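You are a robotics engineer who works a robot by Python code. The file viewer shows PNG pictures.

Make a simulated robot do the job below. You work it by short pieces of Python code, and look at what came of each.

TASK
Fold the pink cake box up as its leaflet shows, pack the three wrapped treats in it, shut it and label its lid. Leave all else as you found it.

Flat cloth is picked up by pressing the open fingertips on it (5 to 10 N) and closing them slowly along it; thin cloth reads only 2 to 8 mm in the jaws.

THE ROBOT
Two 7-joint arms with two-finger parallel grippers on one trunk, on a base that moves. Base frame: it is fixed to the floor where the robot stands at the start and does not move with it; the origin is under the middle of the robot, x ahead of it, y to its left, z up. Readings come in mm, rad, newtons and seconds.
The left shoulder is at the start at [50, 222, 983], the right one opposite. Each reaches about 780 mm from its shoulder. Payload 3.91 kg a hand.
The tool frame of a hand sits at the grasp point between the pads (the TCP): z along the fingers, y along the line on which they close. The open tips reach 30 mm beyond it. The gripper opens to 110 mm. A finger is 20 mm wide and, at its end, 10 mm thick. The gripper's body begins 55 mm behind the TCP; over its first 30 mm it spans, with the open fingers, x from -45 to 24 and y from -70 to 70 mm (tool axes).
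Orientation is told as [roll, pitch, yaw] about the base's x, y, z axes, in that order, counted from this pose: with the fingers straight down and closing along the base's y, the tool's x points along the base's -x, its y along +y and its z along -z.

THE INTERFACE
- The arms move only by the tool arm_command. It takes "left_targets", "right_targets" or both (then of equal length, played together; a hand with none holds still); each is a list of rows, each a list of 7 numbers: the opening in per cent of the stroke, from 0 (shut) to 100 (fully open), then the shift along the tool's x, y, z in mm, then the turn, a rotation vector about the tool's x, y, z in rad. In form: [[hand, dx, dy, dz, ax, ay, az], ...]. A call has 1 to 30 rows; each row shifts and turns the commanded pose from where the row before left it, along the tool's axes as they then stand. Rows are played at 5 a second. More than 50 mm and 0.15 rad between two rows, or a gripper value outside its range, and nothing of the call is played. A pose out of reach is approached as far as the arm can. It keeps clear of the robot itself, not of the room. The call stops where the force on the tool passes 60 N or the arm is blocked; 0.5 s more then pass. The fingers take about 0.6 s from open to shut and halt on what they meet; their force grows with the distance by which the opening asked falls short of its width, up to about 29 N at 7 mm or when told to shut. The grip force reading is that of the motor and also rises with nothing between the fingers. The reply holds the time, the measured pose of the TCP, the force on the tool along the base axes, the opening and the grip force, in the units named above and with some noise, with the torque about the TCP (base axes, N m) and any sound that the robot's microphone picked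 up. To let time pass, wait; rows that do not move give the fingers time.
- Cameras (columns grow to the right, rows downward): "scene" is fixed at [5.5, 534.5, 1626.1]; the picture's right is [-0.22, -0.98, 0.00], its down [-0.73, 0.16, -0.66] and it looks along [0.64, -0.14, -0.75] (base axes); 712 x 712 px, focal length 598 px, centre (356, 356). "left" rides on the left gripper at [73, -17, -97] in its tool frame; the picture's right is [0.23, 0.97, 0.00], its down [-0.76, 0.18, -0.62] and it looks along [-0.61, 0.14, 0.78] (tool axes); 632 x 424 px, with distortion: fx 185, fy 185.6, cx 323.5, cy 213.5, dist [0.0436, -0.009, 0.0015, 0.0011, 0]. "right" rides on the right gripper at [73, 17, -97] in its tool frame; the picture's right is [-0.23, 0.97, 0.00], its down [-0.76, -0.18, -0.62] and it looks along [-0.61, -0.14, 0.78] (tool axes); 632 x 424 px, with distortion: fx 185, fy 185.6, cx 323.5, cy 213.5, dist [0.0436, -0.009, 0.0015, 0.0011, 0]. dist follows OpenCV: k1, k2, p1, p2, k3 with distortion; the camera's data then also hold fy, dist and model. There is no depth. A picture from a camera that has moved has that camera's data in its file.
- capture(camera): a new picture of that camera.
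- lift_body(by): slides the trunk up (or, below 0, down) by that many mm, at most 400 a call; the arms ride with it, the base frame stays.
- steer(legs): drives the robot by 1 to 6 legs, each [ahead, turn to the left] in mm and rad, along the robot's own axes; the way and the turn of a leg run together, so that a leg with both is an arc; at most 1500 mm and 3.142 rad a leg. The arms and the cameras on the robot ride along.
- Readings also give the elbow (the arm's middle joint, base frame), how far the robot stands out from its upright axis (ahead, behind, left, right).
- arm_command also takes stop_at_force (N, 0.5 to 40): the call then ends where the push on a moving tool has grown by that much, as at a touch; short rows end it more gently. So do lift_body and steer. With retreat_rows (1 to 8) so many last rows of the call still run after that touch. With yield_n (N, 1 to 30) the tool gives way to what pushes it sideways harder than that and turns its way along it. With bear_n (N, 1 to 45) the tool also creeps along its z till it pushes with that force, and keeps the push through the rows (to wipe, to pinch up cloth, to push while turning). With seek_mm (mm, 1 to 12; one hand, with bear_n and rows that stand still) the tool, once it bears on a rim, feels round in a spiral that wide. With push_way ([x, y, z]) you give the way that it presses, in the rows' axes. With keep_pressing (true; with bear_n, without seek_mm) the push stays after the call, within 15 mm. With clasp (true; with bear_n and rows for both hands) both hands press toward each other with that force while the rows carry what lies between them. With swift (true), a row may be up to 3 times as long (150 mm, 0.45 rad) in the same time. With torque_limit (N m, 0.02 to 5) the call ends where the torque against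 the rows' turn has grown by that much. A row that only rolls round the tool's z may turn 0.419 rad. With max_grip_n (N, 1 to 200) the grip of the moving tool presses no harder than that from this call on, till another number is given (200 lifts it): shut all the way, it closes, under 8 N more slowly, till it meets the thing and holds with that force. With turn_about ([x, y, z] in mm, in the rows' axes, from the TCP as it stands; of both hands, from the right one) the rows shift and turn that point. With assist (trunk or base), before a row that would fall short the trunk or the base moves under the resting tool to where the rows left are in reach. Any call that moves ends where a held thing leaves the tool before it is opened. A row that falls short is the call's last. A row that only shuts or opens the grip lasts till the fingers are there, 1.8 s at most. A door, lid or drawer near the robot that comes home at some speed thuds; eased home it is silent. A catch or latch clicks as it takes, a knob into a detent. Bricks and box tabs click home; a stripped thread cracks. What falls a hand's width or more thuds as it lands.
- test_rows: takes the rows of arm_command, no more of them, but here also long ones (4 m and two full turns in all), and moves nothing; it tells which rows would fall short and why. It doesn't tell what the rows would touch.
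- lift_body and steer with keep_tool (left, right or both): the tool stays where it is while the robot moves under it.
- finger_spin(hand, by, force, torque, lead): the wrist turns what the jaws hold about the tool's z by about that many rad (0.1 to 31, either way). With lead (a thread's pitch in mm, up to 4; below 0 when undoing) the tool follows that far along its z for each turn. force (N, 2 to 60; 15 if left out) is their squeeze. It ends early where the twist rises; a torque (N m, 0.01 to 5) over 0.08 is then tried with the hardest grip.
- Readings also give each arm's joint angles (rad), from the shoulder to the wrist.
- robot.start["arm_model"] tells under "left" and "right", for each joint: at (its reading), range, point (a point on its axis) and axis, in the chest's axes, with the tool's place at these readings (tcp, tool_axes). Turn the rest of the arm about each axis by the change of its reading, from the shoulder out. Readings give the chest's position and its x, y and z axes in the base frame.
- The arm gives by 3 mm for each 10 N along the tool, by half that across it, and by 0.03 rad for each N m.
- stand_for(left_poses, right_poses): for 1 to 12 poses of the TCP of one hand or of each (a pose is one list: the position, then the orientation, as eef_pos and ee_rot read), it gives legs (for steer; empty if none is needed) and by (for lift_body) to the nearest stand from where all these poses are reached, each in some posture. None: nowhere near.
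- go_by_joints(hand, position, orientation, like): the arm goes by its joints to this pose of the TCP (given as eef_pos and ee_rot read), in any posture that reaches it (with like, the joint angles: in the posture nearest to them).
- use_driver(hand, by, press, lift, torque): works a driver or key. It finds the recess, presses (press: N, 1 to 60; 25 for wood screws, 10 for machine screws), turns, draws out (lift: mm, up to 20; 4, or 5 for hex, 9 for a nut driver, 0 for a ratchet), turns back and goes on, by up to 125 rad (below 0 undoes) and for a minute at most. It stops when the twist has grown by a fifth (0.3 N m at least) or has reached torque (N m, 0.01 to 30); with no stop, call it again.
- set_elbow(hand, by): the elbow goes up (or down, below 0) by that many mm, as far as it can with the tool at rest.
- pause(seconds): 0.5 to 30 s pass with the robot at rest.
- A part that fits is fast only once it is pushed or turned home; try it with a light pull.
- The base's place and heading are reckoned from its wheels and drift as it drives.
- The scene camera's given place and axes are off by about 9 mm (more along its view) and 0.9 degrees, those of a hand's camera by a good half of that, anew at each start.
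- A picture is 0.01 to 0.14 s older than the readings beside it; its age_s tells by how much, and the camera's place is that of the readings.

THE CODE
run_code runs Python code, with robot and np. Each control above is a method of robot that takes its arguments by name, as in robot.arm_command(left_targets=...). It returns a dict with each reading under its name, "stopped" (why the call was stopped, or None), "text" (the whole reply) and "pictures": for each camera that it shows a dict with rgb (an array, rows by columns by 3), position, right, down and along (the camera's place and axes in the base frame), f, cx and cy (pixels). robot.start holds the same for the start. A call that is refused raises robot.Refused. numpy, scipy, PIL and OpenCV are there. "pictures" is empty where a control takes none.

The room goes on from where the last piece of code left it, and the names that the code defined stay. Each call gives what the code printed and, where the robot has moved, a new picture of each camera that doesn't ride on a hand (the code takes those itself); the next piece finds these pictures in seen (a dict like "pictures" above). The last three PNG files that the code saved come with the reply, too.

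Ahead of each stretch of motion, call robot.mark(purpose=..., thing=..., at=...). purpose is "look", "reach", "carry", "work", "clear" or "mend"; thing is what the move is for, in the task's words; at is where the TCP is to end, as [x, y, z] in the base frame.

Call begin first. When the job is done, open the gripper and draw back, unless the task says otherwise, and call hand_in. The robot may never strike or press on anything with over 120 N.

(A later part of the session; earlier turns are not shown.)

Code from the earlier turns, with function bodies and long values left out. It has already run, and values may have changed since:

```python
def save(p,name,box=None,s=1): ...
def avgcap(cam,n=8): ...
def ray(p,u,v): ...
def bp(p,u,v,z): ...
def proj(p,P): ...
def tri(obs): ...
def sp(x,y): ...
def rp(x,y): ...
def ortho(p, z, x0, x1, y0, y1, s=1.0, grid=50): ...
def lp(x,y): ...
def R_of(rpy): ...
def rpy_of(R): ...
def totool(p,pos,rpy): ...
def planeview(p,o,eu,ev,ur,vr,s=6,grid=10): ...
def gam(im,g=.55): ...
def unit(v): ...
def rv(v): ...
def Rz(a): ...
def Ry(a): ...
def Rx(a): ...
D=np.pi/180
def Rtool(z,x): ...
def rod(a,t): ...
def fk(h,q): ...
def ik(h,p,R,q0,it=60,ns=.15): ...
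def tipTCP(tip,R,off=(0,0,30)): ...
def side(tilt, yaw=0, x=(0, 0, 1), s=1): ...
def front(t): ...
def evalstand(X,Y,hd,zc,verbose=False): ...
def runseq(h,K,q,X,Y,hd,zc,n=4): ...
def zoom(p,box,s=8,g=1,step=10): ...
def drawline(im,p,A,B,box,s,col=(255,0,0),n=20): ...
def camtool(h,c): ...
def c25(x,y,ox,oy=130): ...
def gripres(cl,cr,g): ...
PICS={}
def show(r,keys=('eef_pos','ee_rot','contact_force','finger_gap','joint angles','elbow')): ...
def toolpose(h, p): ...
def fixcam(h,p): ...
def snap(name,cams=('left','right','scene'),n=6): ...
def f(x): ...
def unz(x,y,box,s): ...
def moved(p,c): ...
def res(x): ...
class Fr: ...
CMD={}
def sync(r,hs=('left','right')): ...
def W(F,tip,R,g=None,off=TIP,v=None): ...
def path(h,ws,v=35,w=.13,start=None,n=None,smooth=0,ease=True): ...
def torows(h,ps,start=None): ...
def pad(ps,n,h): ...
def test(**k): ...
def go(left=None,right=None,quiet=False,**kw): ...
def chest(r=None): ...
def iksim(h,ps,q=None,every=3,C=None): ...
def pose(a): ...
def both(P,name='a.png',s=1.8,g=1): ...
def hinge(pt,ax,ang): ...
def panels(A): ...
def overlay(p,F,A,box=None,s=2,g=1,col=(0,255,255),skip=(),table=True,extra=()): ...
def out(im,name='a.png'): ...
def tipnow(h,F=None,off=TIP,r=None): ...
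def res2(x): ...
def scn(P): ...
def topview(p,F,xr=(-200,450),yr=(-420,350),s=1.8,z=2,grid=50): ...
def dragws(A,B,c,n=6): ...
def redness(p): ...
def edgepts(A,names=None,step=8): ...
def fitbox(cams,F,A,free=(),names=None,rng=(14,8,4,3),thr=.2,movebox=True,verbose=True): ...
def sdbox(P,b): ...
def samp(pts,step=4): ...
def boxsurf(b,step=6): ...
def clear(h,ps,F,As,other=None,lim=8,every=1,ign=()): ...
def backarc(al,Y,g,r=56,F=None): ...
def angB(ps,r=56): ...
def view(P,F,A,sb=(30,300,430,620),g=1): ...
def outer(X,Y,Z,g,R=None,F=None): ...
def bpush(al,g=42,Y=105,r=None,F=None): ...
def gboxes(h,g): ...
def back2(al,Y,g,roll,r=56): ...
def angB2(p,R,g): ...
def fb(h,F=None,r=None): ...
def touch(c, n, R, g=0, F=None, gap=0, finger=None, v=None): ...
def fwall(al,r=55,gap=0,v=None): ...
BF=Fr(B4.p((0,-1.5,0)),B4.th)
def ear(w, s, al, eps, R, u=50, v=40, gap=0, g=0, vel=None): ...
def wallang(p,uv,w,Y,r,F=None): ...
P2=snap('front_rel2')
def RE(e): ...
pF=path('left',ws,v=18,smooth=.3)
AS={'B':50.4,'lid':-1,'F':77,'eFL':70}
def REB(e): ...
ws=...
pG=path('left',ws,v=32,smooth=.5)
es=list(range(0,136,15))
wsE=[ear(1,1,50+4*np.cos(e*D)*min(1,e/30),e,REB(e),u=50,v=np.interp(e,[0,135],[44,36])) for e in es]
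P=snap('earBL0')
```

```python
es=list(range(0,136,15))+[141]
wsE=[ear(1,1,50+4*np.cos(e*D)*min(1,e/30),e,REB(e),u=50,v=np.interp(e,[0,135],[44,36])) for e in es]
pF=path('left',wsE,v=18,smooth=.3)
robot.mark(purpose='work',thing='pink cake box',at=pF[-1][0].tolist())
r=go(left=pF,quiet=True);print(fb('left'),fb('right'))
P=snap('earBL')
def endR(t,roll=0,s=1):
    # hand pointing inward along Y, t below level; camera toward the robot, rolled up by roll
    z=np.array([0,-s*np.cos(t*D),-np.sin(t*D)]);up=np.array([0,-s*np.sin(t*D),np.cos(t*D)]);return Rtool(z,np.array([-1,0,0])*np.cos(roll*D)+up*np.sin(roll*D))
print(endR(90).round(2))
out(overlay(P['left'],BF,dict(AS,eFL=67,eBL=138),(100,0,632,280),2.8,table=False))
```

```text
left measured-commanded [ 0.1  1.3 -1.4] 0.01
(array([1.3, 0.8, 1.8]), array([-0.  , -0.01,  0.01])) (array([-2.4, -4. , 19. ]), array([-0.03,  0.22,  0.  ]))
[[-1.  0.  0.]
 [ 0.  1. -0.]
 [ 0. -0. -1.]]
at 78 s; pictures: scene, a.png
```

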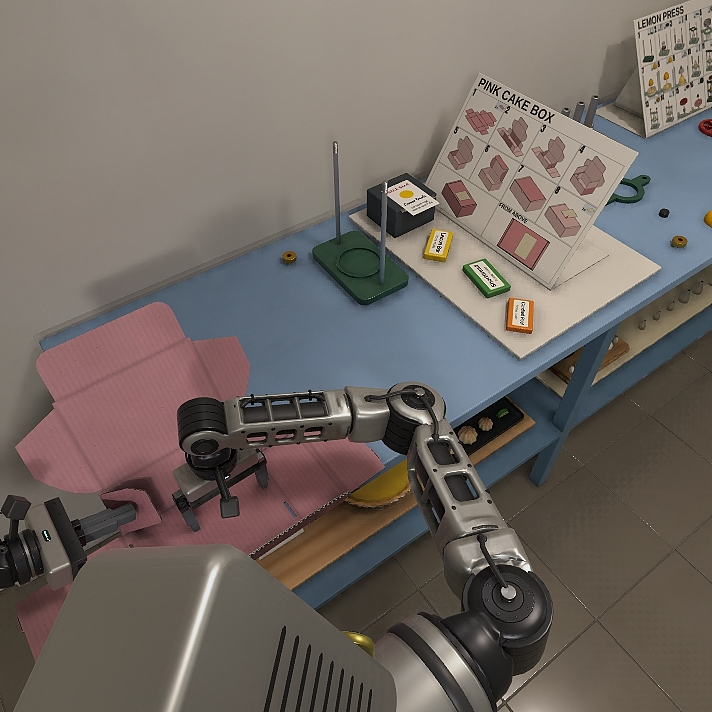

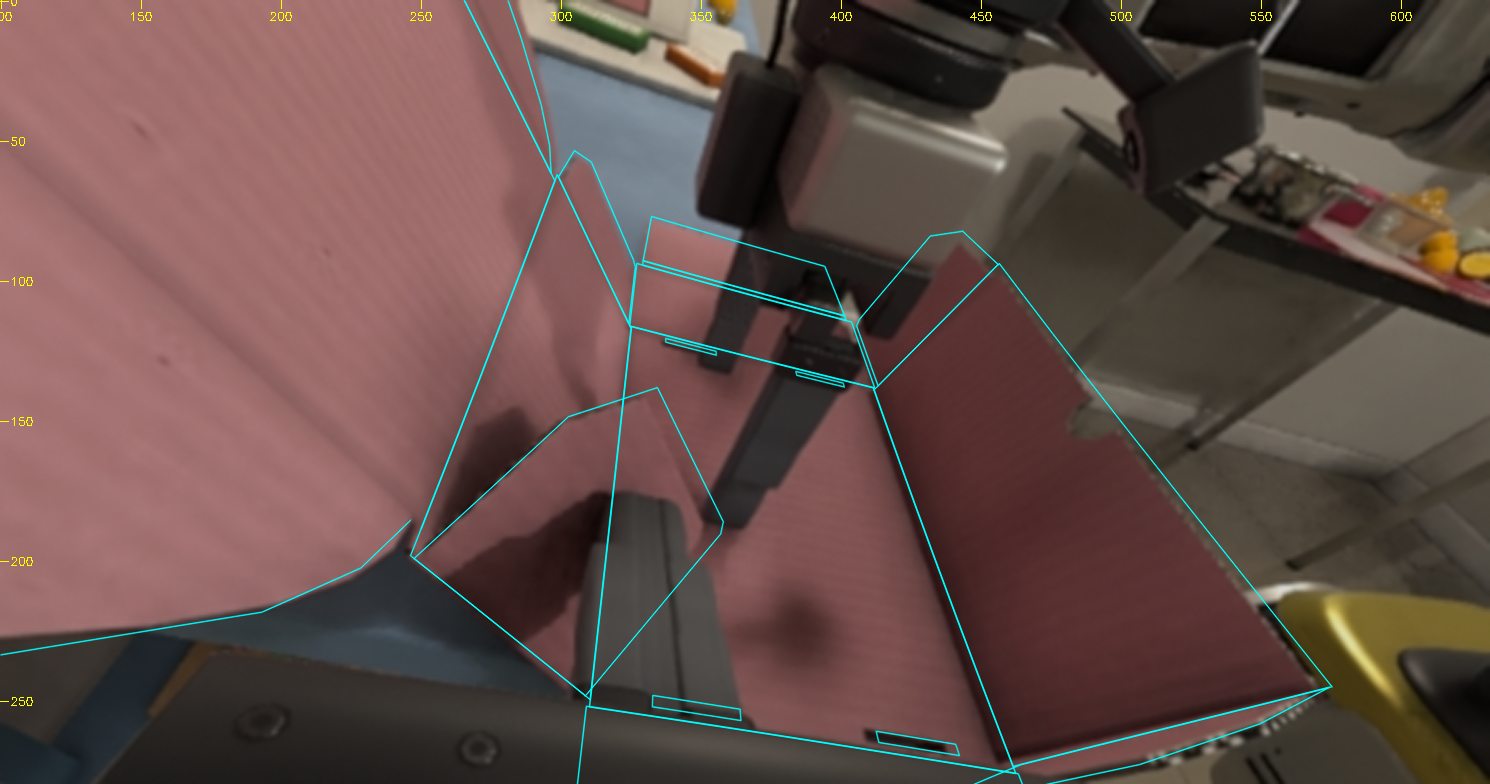

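```python
def bgrip(al,back=0,g=0,t=20,r=52,Y=-98,F=None,v=None):
    a=al*D;vh=np.array([np.cos(a),0,np.sin(a)]);Yh=np.array([0,1.,0]);z=Yh*np.cos(t*D)-vh*np.sin(t*D)
    return W(F or BF,np.array([76,Y,1])+r*vh-back*z,Rtool(z,vh),g,v=v)
AS={'B':50.4,'lid':-1,'F':76,'eFL':67,'eBL':70}
wsR=[W(BF,(22,-46,30),front(0),100,v=15),W(BF,(30,-130,85),Rtool((0,.45,-.9),(-1,.5,0)),70),W(BF,(70,-200,85),side(38,0,(-.2,0,1),-1),40),bgrip(50.4,108,30),bgrip(50.4,0,24,v=24)]
pR=[CMD['right']]*3+path('right',wsR,v=36,w=.145,smooth=.7)
wsL=[W(BF,(58,160,62),side(15,0),0),W(BF,(30,270,45),endR(10,70),0),W(BF,(5,300,5),endR(6,50),0),W(BF,(0,288,-26),endR(6,45),0,v=25),W(BF,(0,250,-28),endR(6,45),0,v=20)]
pL=path('left',wsL,v=32,smooth=.6);print(len(pL),len(pR))
clear('right',pR,BF,AS,other=pL,lim=9);print();clear('left',pL,BF,AS,lim=9,ign=('eBL',))
test(left=pL,right=pR);iksim('right',pR);iksim('left',pL)
```

```text
14 29
0 [ 24. -42.  -8.] {'f+:base': -5.9, 'f+:table': -8.4, 'f-:base': -4.7, 'f-:table': -8.4}
1 [ 24. -42.  -8.] {'f+:base': -5.9, 'f+:table': -8.4, 'f-:base': -4.7, 'f-:table': -8.4}
2 [ 24. -42.  -8.] {'f+:base': -5.9, 'f+:table': -8.4, 'f-:base': -4.7, 'f-:table': -8.4}
3 [ 24. -42.  -1.] {'f+:base': -2.9, 'f+:table': -1.0, 'f-:base': -2.9, 'f-:oR': 8.2, 'f-:table': -1.0}
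27 [ 112. -109.   44.] {'cam:dR': 7.5}
28 [109. -98.  41.] {'rail:eBR': -1.8, 'bump:eBR': -0.9, 'cam:dR': -2.5}

13 [ -0. 250. -28.] {'f-:iL': 7.9}
test: right hand would fall short: row 23, 24 (row 23: joint 6 at its end (1 is at the shoulder); short by 4.0 mm and 0.052 rad; another posture of the arm reaches the last pose; with assist the robot looks for a place from which the rows are in reach)
0 [ 1.45  0.45 -1.39  1.65  1.47 -1.71  1.18] 0.0 0.3 elbow [ -99. -304.  173.]
3 [ 1.58  0.46 -1.53  1.65  1.57 -1.62  1.19] 0.0 0.39 elbow [ -98. -308.  205.]
6 [ 1.69  0.58 -1.54  1.67  1.74 -1.57  1.19] 0.0 0.43 elbow [-114. -338.  235.]
9 [ 1.66  0.88 -1.44  1.69  1.95 -1.46  1.21] 0.0 0.55 elbow [-168. -411.  224.]
12 [ 1.58  0.97 -1.39  1.53  2.12 -1.45  1.33] 0.0 0.55 elbow [-185. -428.  208.]
15 [ 1.48  1.01 -1.32  1.38  2.27 -1.45  1.51] 0.0 0.55 elbow [-196. -436.  191.]
18 [ 1.4   0.9  -1.25  1.08  2.38 -1.59  1.72] 0.0 0.42 elbow [-173. -415.  174.]
21 [ 1.39  0.61 -1.18  0.5   2.4  -1.89  1.9 ] 0.0 0.12 elbow [-120. -347.  164.]
22 [ 1.46  0.39 -1.14  0.04  2.31 -2.01  1.86] 22.1 0.0 elbow [ -93. -290.  179.]
23 [ 1.44  0.39 -1.06  0.04  2.29 -2.01  1.98] 21.7 0.0 elbow [ -93. -288.  174.]
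24 [ 1.42  0.35 -0.98  0.04  2.22 -2.01  2.  ] 15.0 0.0 elbow [ -91. -280.  170.]
25 [ 1.46  0.24 -0.96  0.03  2.15 -2.01  1.9 ] 78.2 0.0 elbow [ -82. -246.  181.]
26 [ 2.   -0.4  -1.14  0.03  1.97 -2.01  0.61] 796.0 0.0 elbow [-139.  -60.  319.]
27 [ 1.85 -0.4  -1.14  0.03  2.01 -2.01  0.68] 719.2 0.0 elbow [-125.  -60.  284.]
28 [ 1.86 -0.4  -1.14  0.03  2.04 -2.01  0.65] 722.3 0.0 elbow [-126.  -60.  287.]
0 [ 1.34  0.83 -1.51  1.48 -0.4   0.91 -1.51] 0.0 1.03 elbow [-182.  458.  154.]
3 [ 1.25  1.02 -1.4   1.47 -0.37  1.11 -1.66] 0.0 0.9 elbow [-227.  493.  150.]
6 [ 1.08  1.14 -1.28  1.35 -0.3   1.34 -2.07] 0.0 0.67 elbow [-263.  510.  140.]
9 [ 0.86  1.15 -1.15  1.27 -0.27  1.45 -2.55] 0.0 0.45 elbow [-281.  512.  118.]
12 [ 0.72  1.08 -1.04  1.33 -0.34  1.35 -2.66] 0.0 0.34 elbow [-282.  503.   92.]
13 [ 0.69  1.07 -1.01  1.36 -0.37  1.33 -2.65] 0.0 0.36 elbow [-283.  501.   88.]
at 78 s; pictures: scene
```

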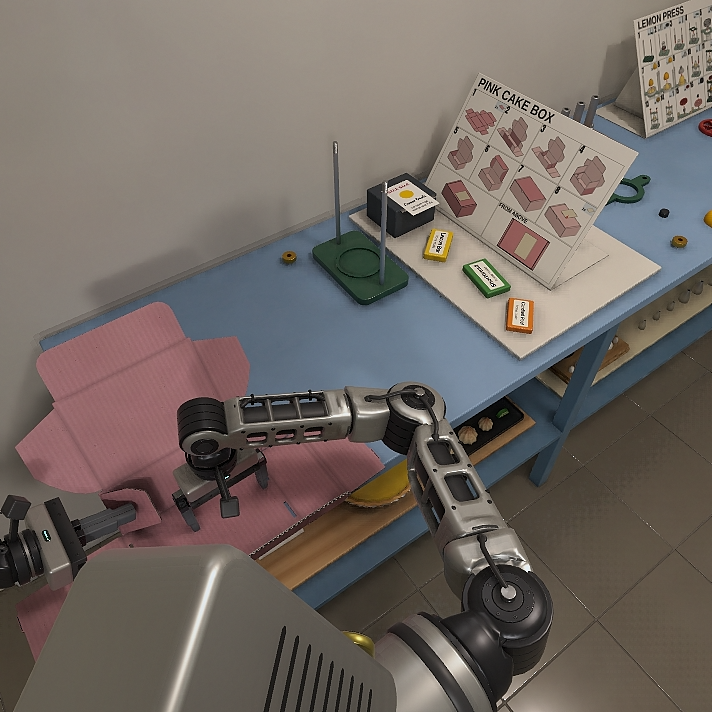

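```python
def bfork(Y,g,rollal,t,yaw=0,r=54,al=50.4,F=None,v=None,dn=0):
    a=rollal*D;vh=np.array([np.cos(a),0,np.sin(a)]);z=np.array([0,1.,0])*np.cos(t*D)-vh*np.sin(t*D);R=Rz(-yaw*D)@Rtool(z,vh)
    return W(F or BF,np.array([76+r*np.cos(al*D)-dn*np.sin(al*D),Y,1+r*np.sin(al*D)+dn*np.cos(al*D)]),R,g,v=v)
wsR=[W(BF,(22,-46,30),front(0),100,v=15),W(BF,(30,-130,80),Rtool((0,.45,-.9),(-1,.5,0)),75),W(BF,(70,-200,70),side(35,5,(-.2,0,1),-1),55),bfork(-202,48,72,16,8,r=60,dn=3),bfork(-160,38,60,15,4,r=57,v=25),bfork(-103,20,50.4,14,0,r=54,v=22)]
pR=[CMD['right']]*3+path('right',wsR,v=36,w=.145,smooth=.6);print(len(pR))
clear('right',pR[4:],BF,AS,lim=9)
test(left=pL,right=pR);iksim('right',pR)
pU=[pose(bfork(-103,0,a,14,al=a)) for a in(50.4,60,70,80,85)]
clear('right',pU,BF,[dict(AS,B=a) for a in(50.4,60,70,80,85)],lim=9)
```

```text
28
22 [ 111. -114.   43.] {'rail:table': 6.2, 'body:table': 7.3}
23 [ 110. -103.   43.] {'rail:eBR': 1.1, 'rail:table': 4.2, 'body:table': 5.1, 'bump:eBR': 3.3, 'wrist:table': 6.9}
test: every row is in reach
0 [ 1.45  0.45 -1.39  1.65  1.47 -1.71  1.18] 0.0 0.3 elbow [ -99. -304.  173.]
3 [ 1.58  0.46 -1.53  1.65  1.57 -1.62  1.19] 0.0 0.39 elbow [ -98. -308.  205.]
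6 [ 1.69  0.56 -1.55  1.67  1.74 -1.57  1.19] 0.0 0.43 elbow [-113. -335.  235.]
9 [ 1.66  0.87 -1.45  1.7   1.93 -1.46  1.21] 0.0 0.55 elbow [-165. -408.  223.]
12 [ 1.57  0.98 -1.39  1.58  2.1  -1.42  1.31] 0.0 0.59 elbow [-188. -430.  205.]
15 [ 1.45  1.04 -1.32  1.46  2.24 -1.38  1.47] 0.0 0.62 elbow [-203. -441.  186.]
18 [ 1.3   1.06 -1.22  1.34  2.38 -1.35  1.65] 0.0 0.49 elbow [-212. -445.  165.]
21 [ 1.15  0.9  -1.06  1.04  2.49 -1.47  1.83] 0.0 0.37 elbow [-187. -417.  130.]
24 [ 1.1   0.7  -0.94  0.86  2.45 -1.59  2.11] 0.0 0.41 elbow [-155. -373.  105.]
27 [ 1.08  0.56 -0.87  0.83  2.37 -1.61  2.28] 0.0 0.39 elbow [-137. -339.   92.]
0 [ 110. -103.   43.] {'f+:B': -1.0, 'f+:eBR': -1.0, 'f-:B': -1.0, 'f-:eBR': -1.0, 'rail:eBR': 1.1, 'rail:table': 4.2, 'body:table': 5.1, 'bump:eBR': 3.3, 'wrist:table': 6.9}
1 [ 103. -103.   48.] {'f+:B': -1.0, 'f+:eBR': -1.0, 'f-:B': -1.0, 'f-:eBR': -1.0, 'rail:eBR': 1.1, 'bump:eBR': 3.3}
2 [  94. -103.   52.] {'f+:B': -1.0, 'f+:eBR': -1.0, 'f-:B': -1.0, 'f-:eBR': -1.0, 'rail:eBR': 1.1, 'bump:eBR': 3.3}
3 [  85. -103.   54.] {'f+:B': -1.0, 'f+:eBR': -1.0, 'f-:B': -1.0, 'f-:eBR': -1.0, 'rail:eBR': 1.1, 'bump:eBR': 3.3}
4 [  81. -103.   55.] {'f+:B': -1.0, 'f+:eBR': -1.0, 'f-:B': -1.0, 'f-:eBR': -1.0, 'rail:eBR': 1.1, 'bump:eBR': 3.3}
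at 78 s; pictures: scene
```

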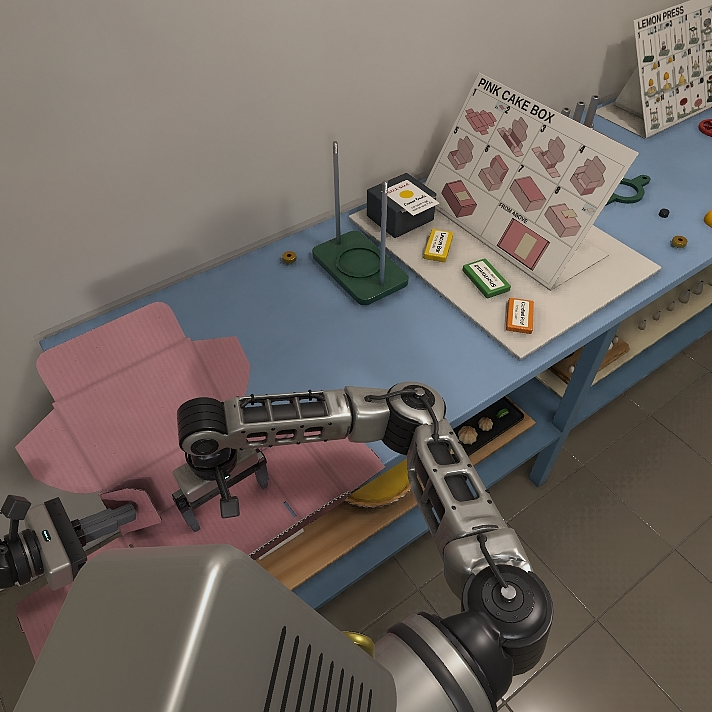

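```python
wsR[-1]=bfork(-105,22,56,15,0,r=57,al=52,v=22)
pR=[CMD['right']]*3+path('right',wsR,v=36,w=.145,smooth=.6)
clear('right',pR[20:],BF,AS,lim=12)
robot.mark(purpose='reach',thing='pink cake box',at=pR[-1][0].tolist())
r=go(left=pL,right=pR);print(fb('left'),fb('right'))
P=snap('fork')
B4,A4=fitbox([scn(P)],BF,AS,free=('B',),rng=(6,4,3))
view(P,BF,AS,sb=(0,260,400,620))
```

```text
6 [ 111. -116.   46.] {'f+:B': 10.3, 'f+:eBR': 9.3}
7 [ 111. -105.   46.] {'f+:B': 8.3, 'f+:lid': 10.9, 'f+:eBR': 7.8, 'f-:B': 11.8, 'f-:eBR': 11.9, 'rail:eBR': 4.1, 'bump:eBR': 5.3}
t 84.6 stopped: None
  left eef_pos=[351.9, 906.8, 756.0] ee_rot=[-1.416, 0.781, 0.524] contact_force=[-0.3, -0.4, 0.6] finger_gap=0.2 joint angles=[0.915, 1.121, -1.34, 1.365, -0.204, 1.293, -2.752] elbow=[20.1, 1017.1, 896.6]
  right eef_pos=[623.9, 573.2, 833.0] ee_rot=[-1.214, 0.929, -2.291] contact_force=[0.0, -0.3, -0.1] finger_gap=23.7 joint angles=[1.161, 0.625, -1.07, 0.866, 2.52, -1.55, 2.155] elbow=[472.0, 272.1, 891.3]
   left joints allow a turn about the tool's z of [0.349, -6.109]
   right joints allow a turn about the tool's z of [0.873, -5.236]
   robot x, y, heading [55.6, 509.6, 0.412]
   stands out [640.0, 293.0, 542.0, 451.0]
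   chest position [57.1, 510.1, 983.0]
   left measured-commanded [-0.7  1.3 -0.5] 0.006
   right measured-commanded [-0.1  0.7 -0.8] 0.006
(array([-0.4, -0.2,  0.6]), array([ 0.01, -0.  , -0.01])) (array([-0.1, -0.3, -0.1]), array([ 0.01, -0.  , -0.05]))
fit [ 0.4 -0.5  0. ] 0.95 {'B': np.float64(45.7)} [181] 0.46
at 85 s; pictures: scene, a.png, b.png
```

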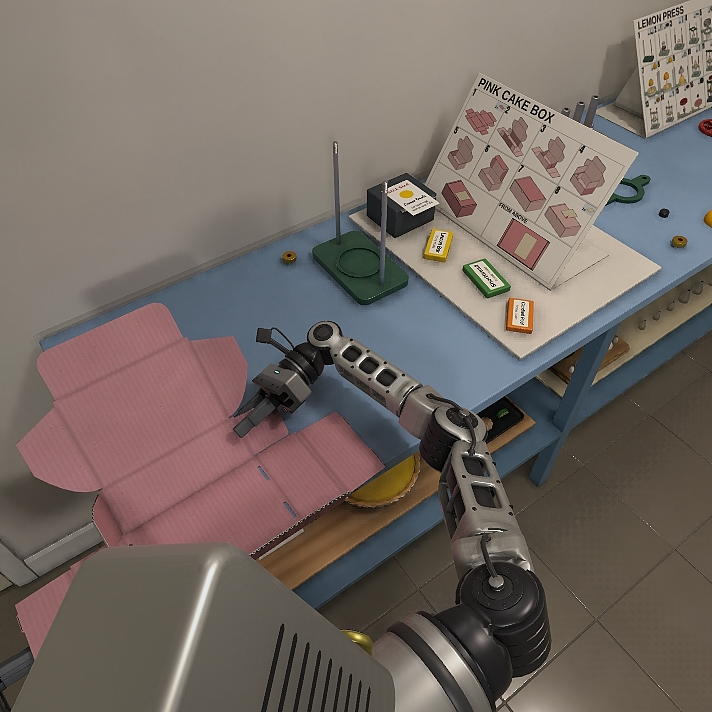

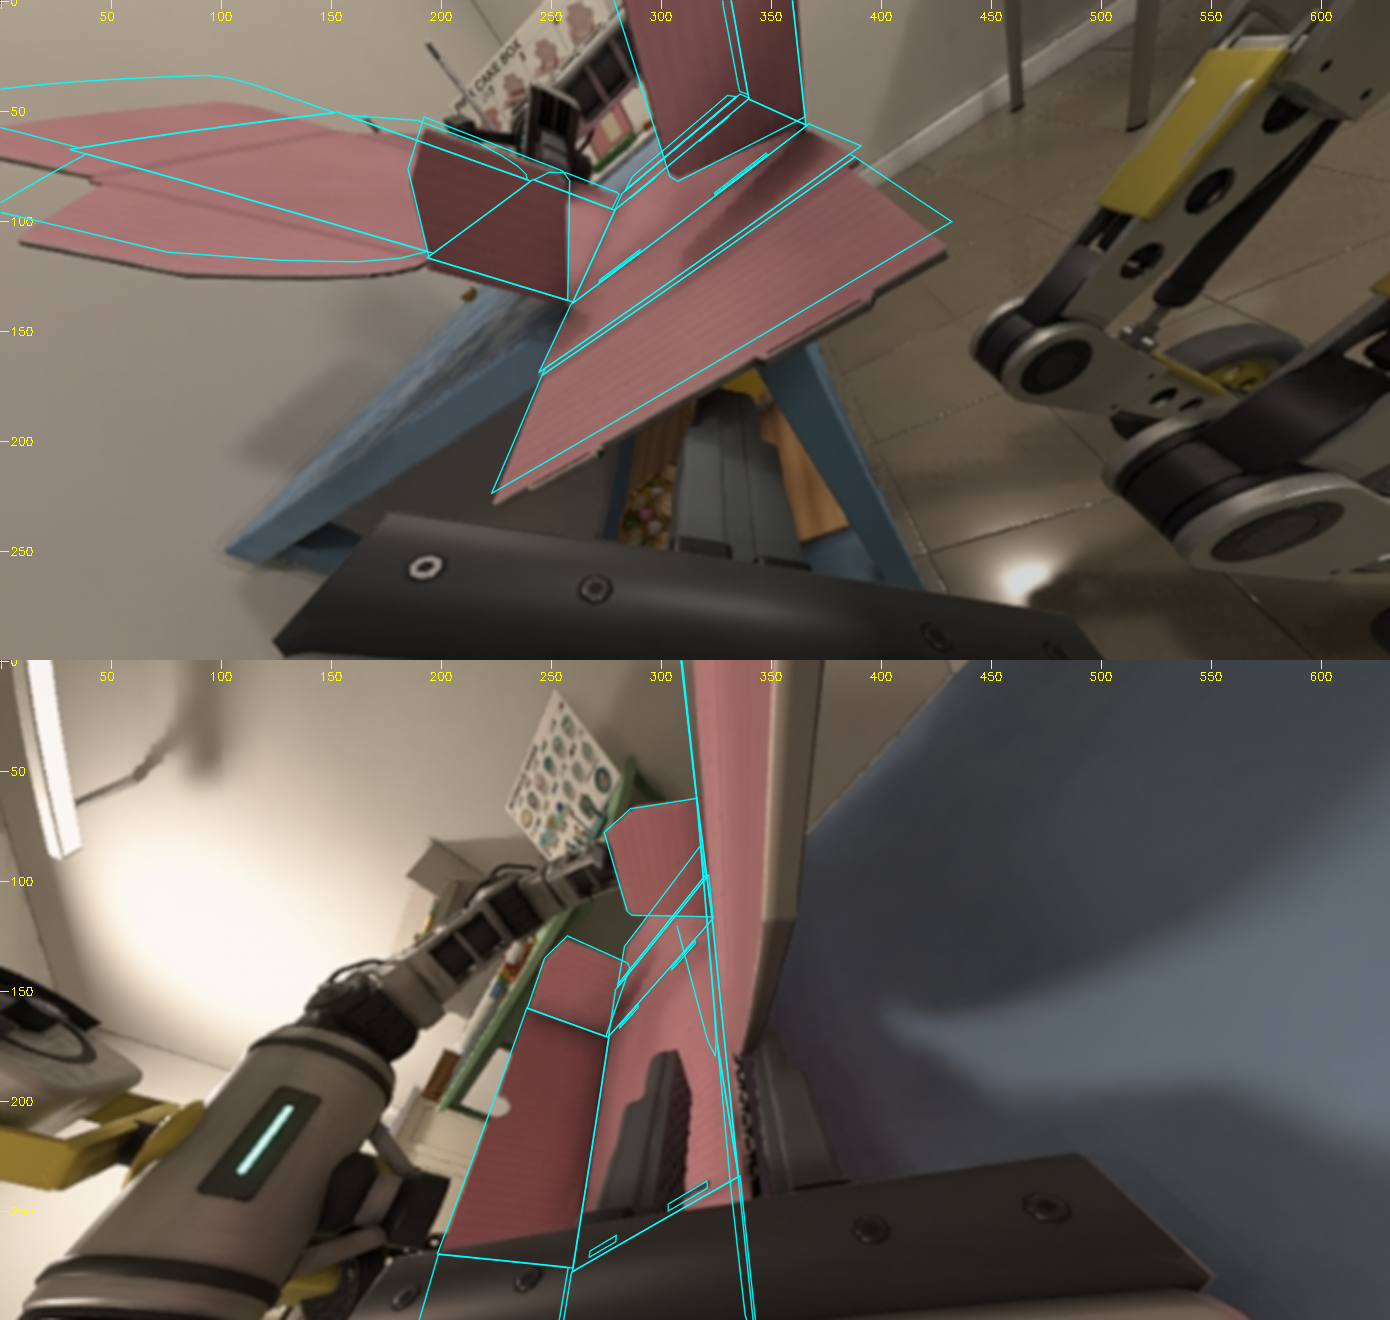

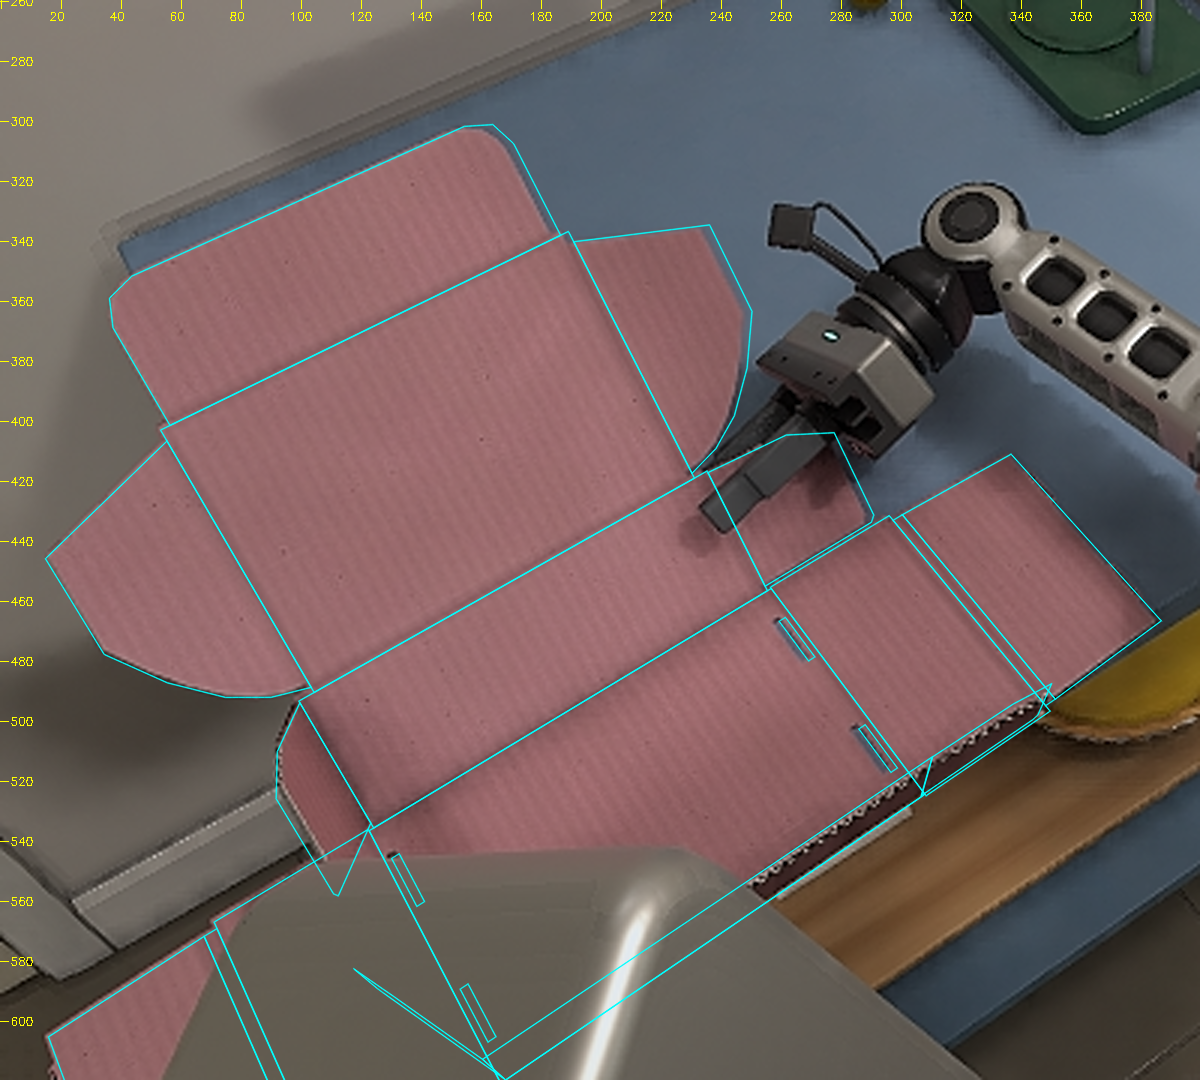

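```python
BF=Fr(B4.p((-.7,-.8,0)),(B4.th+BF.th)/2)
pR=path('right',[bfork(-105,12,57,15,r=57,al=57)],n=2)+[pose(bfork(-105,0,58,15,r=57,al=58))]*3
def Bpos(Y,Z,t,g,roll=0,X=0,s=1,v=None,F=None):
    return W(F or BF,(X,s*Y,Z),endR(t,roll,s),g,(0,-s*(g*.55+5),30),v)
ws=[Bpos(116.7+131*np.cos(f*D),131*np.sin(f*D),t,g,ro) for f,t,g,ro in[(-5,6,0,44),(5,6,0,42),(15,6,4,37),(25,7,10,31),(35,8,18,24),(45,9,26,17),(55,10,34,10),(66,12,42,4)]]
pL=[CMD['left']]*4+path('left',ws,v=20,w=.12,smooth=.4);print(len(pL))
test(left=pL,right=pR);iksim('left',pL[4:])
A1=dict(AS,B=58,oL=52,rL=16,iL=16,eBL=68)
clear('left',pL[-1:],BF,A1,lim=15)
```

```text
14
test: every row is in reach
0 [ 0.89  1.13 -1.28  1.39 -0.23  1.29 -2.73] 0.0 0.27 elbow [-276.  509.  114.]
3 [ 0.85  1.18 -1.09  1.52 -0.3   1.26 -2.72] 0.0 0.29 elbow [-289.  517.  123.]
6 [ 0.8   1.17 -0.89  1.66 -0.44  1.18 -2.8 ] 0.0 0.21 elbow [-289.  516.  119.]
9 [ 0.76  1.06 -0.72  1.74 -0.65  1.14 -2.79] 0.0 0.21 elbow [-273.  502.   99.]
0 [ -2. 176.  92.] {'f+:rL': 12.2, 'f+:iL': 11.9, 'f-:iL': -4.2}
at 85 s; pictures: scene
```

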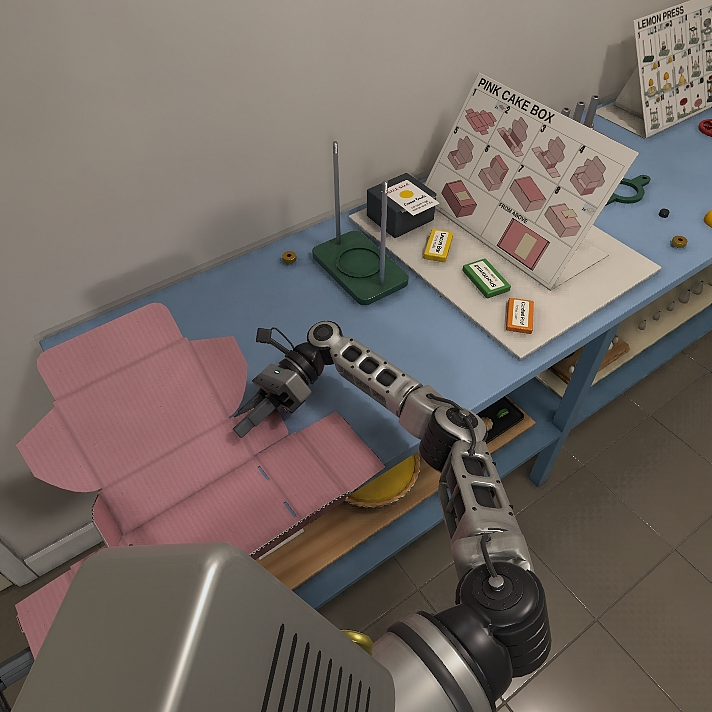

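```python
robot.mark(purpose='work',thing='pink cake box',at=pL[-1][0].tolist())
r=go(left=pL,right=pR);print(fb('left'),fb('right'),r['right_grasp_force'])
P=snap('end55')
view(P,BF,A1,sb=(0,260,400,620))
```

```text
t 88.0 stopped: None
  left eef_pos=[381.1, 841.5, 880.9] ee_rot=[-1.353, 0.068, 0.423] contact_force=[-0.4, 0.7, 0.0] finger_gap=46.6 joint angles=[1.094, 1.171, -1.176, 1.742, -0.426, 1.047, -2.965] elbow=[18.5, 1027.9, 930.5]
  right eef_pos=[617.5, 573.9, 839.2] ee_rot=[-1.191, 0.956, -2.27] contact_force=[1.3, 0.1, 5.6] finger_gap=2.5 joint angles=[1.15, 0.649, -1.061, 0.929, 2.517, -1.518, 2.152] elbow=[470.0, 264.9, 890.4]
   left joints allow a turn about the tool's z of [0.524, -6.283]
   right joints allow a turn about the tool's z of [0.873, -5.236]
   robot x, y, heading [55.7, 509.6, 0.412]
   stands out [633.0, 293.0, 555.0, 458.0]
   chest position [57.6, 509.9, 983.7]
   left measured-commanded [-0.1  2.7  1. ] 0.008
   right measured-commanded [-1.6  1.7  1.9] 0.01
(array([-0.1,  0.8,  0. ]), array([-0.02,  0.04,  0.01])) (array([ 1.2, -0.4,  5.6]), array([0.04, 0.14, 0.16])) 28.7
at 88 s; pictures: scene, a.png, b.png
```

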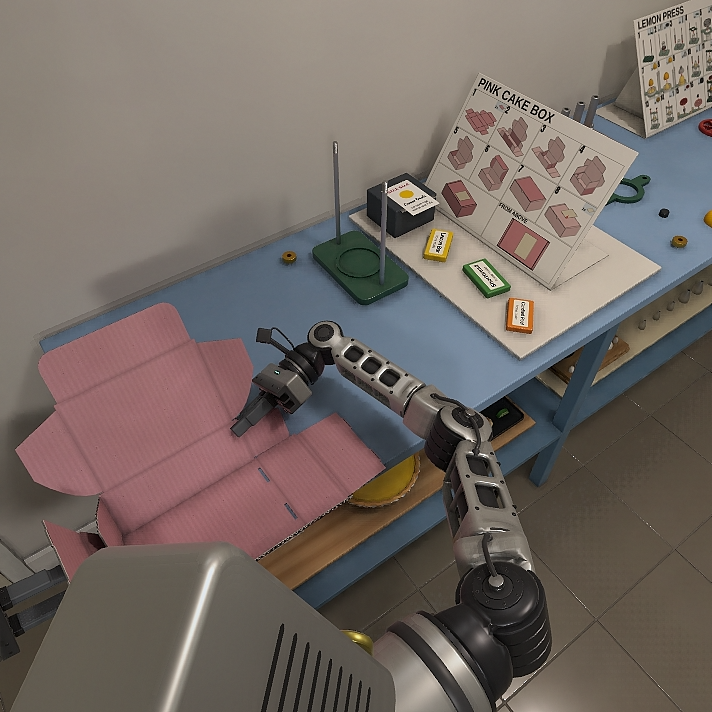

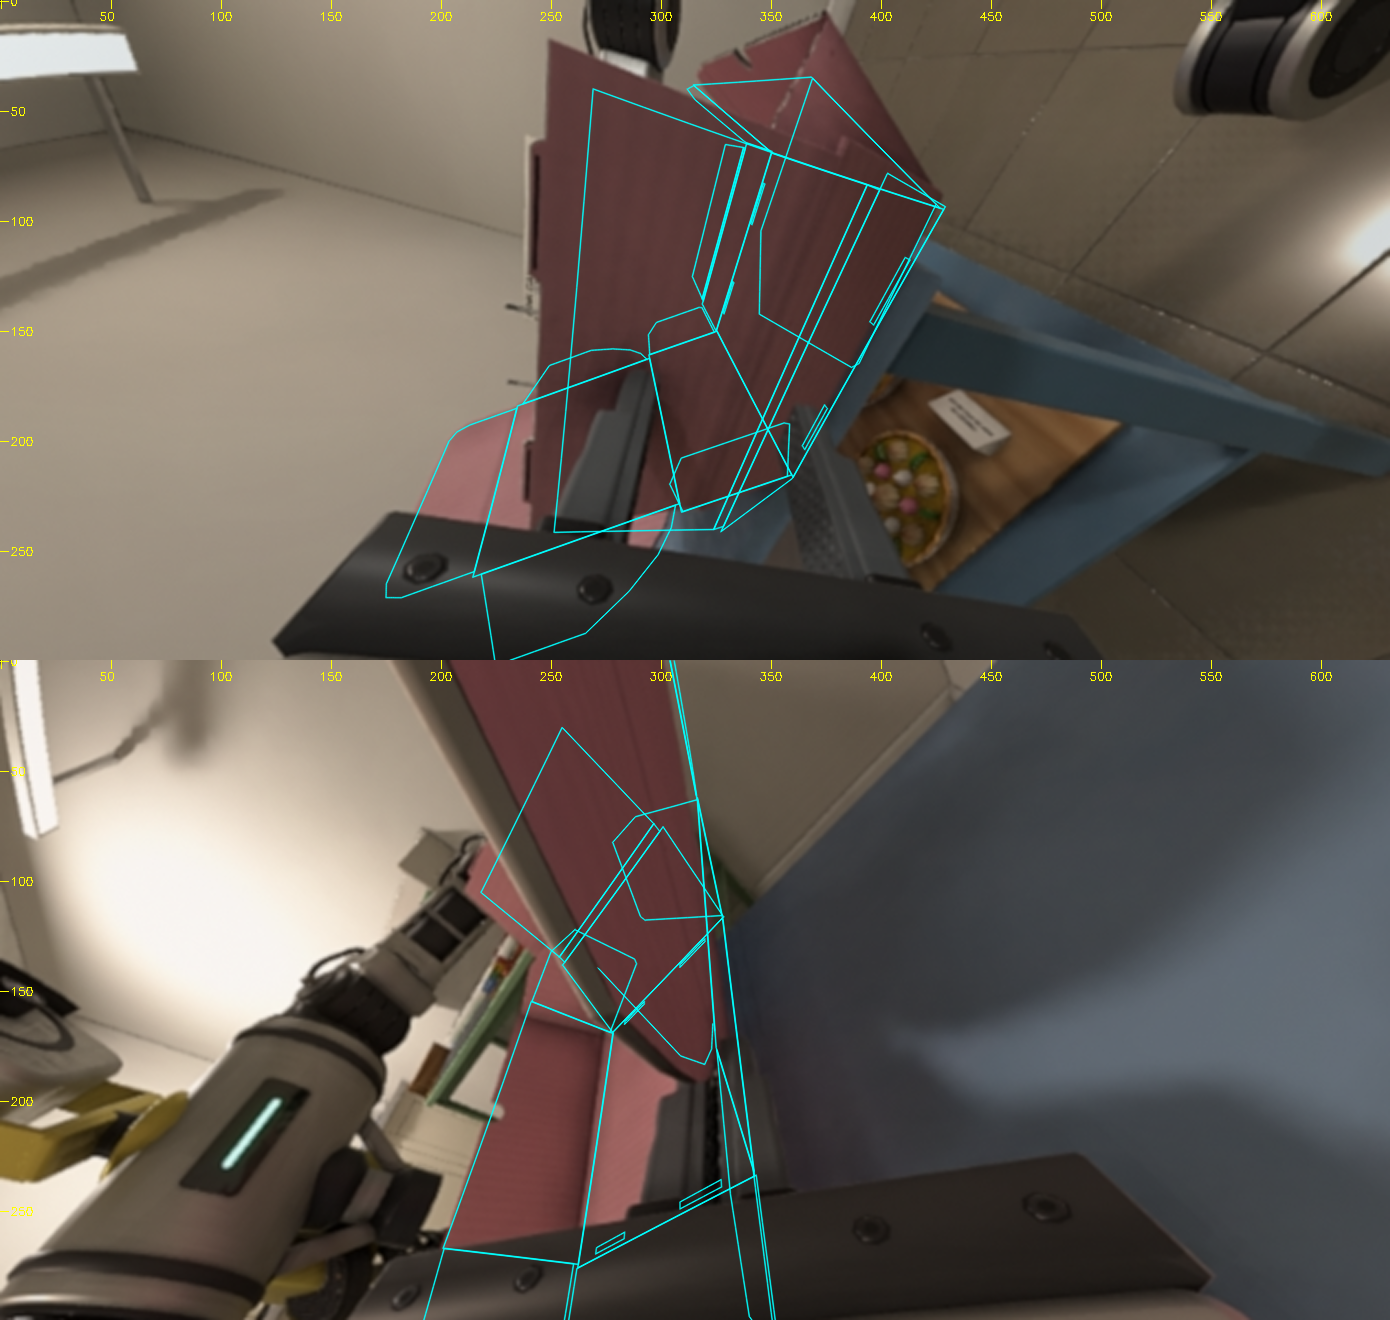

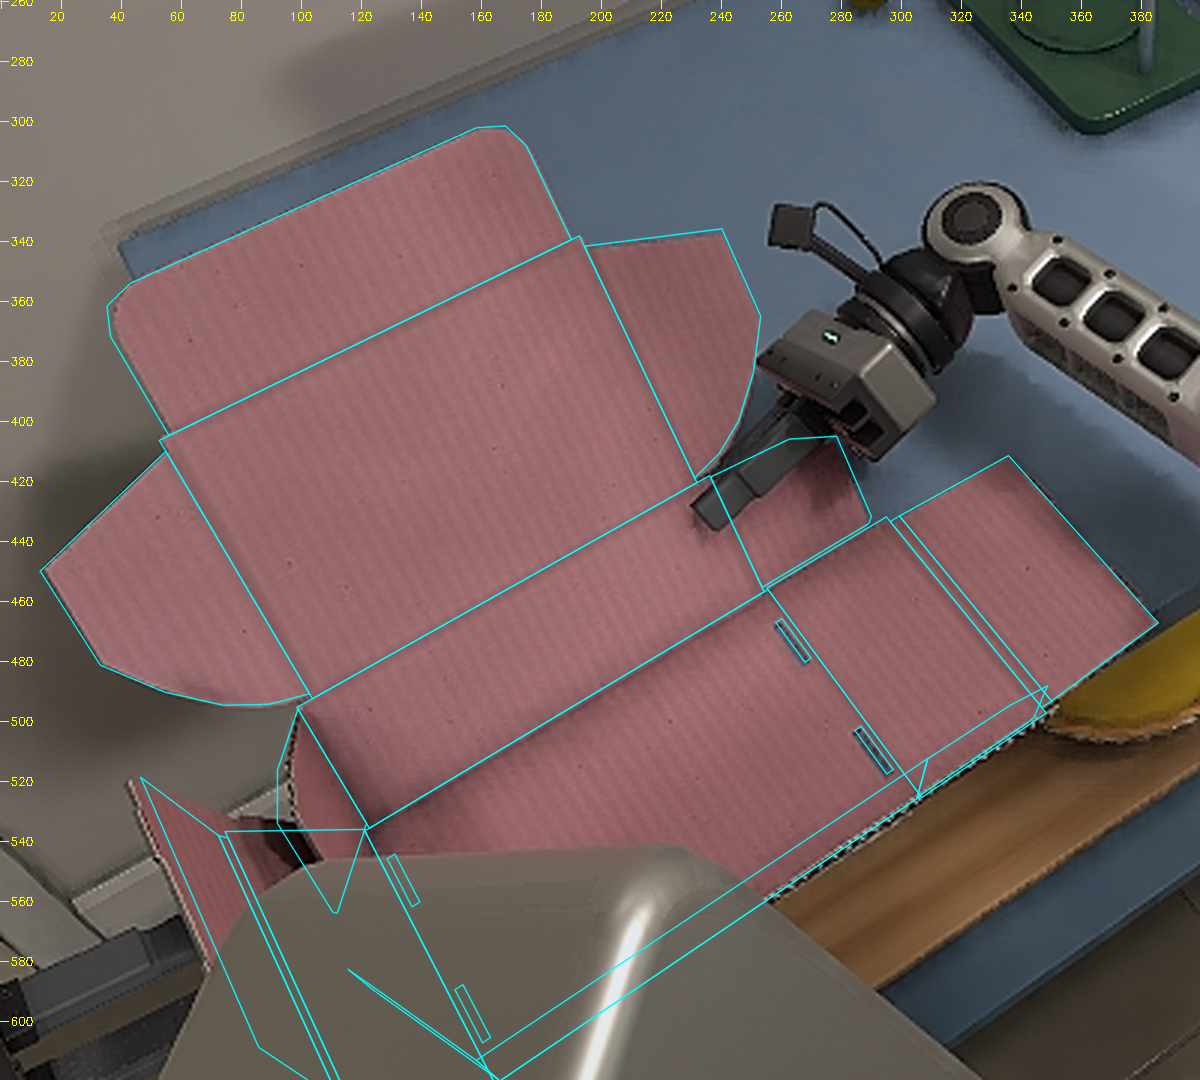

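```python
print(wallang(P['left'],(375,5),-1,114.3,76))
def inTool(p,pose_):
    t,R=pose_[:2];q=dict(p);q['position']=R.T@(p['position']-t)
    for k in('right','down','along'): q[k]=R.T@p[k]
    return q
def drawgrip(p,h,pose_,g,box,s,gm=.6):
    im=zoom(p,box,s,gm);t,R=pose_[:2]
    for n,b in gboxes(h,g).items():
        if n in('wrist','neck','brk'): continue
        for i in range(3):
            for a in(0,1):
                for c in(0,1):
                    A_=np.zeros(3);B_=np.zeros(3);j,k=(i+1)%3,(i+2)%3
                    A_[i]=b[0,i];B_[i]=b[1,i];A_[j]=B_[j]=b[a,j];A_[k]=B_[k]=b[c,k]
                    drawline(im,p,t+R@A_,t+R@B_,box,s,(255,0,0) if n=='bump' else (0,255,0),4)
    return im
Q=PICS['earBL'];Q2=PICS['backrel3']
out(np.hstack([drawgrip(Q['left'],'right',Q['right']['tool'],100,(335,0,495,190),5)[:, :780],drawgrip(Q2['left'],'right',Q2['right']['tool'],100,(340,30,500,220),5)[:, :780]]))
ims=[]
for nm,y in(('earBL',20),('earBL0',20),('backrel3',20)):
    q=inTool(PICS[nm]['left'],PICS[nm]['right']['tool']);print(q['position'].round());ims.append(gam(planeview(q,(0,y,0),(1,0,0),(0,0,1),(-70,40),(-135,-20),4.5),.5))
out(np.hstack(ims),'b.png')
```

```text
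(np.float64(65.1000000000005), np.float64(9.886081552560638))
[ -71.  224. -122.]
[-134.  317.  -75.]
[-146.  316.  -13.]
at 88 s; pictures: a.png, b.png
```

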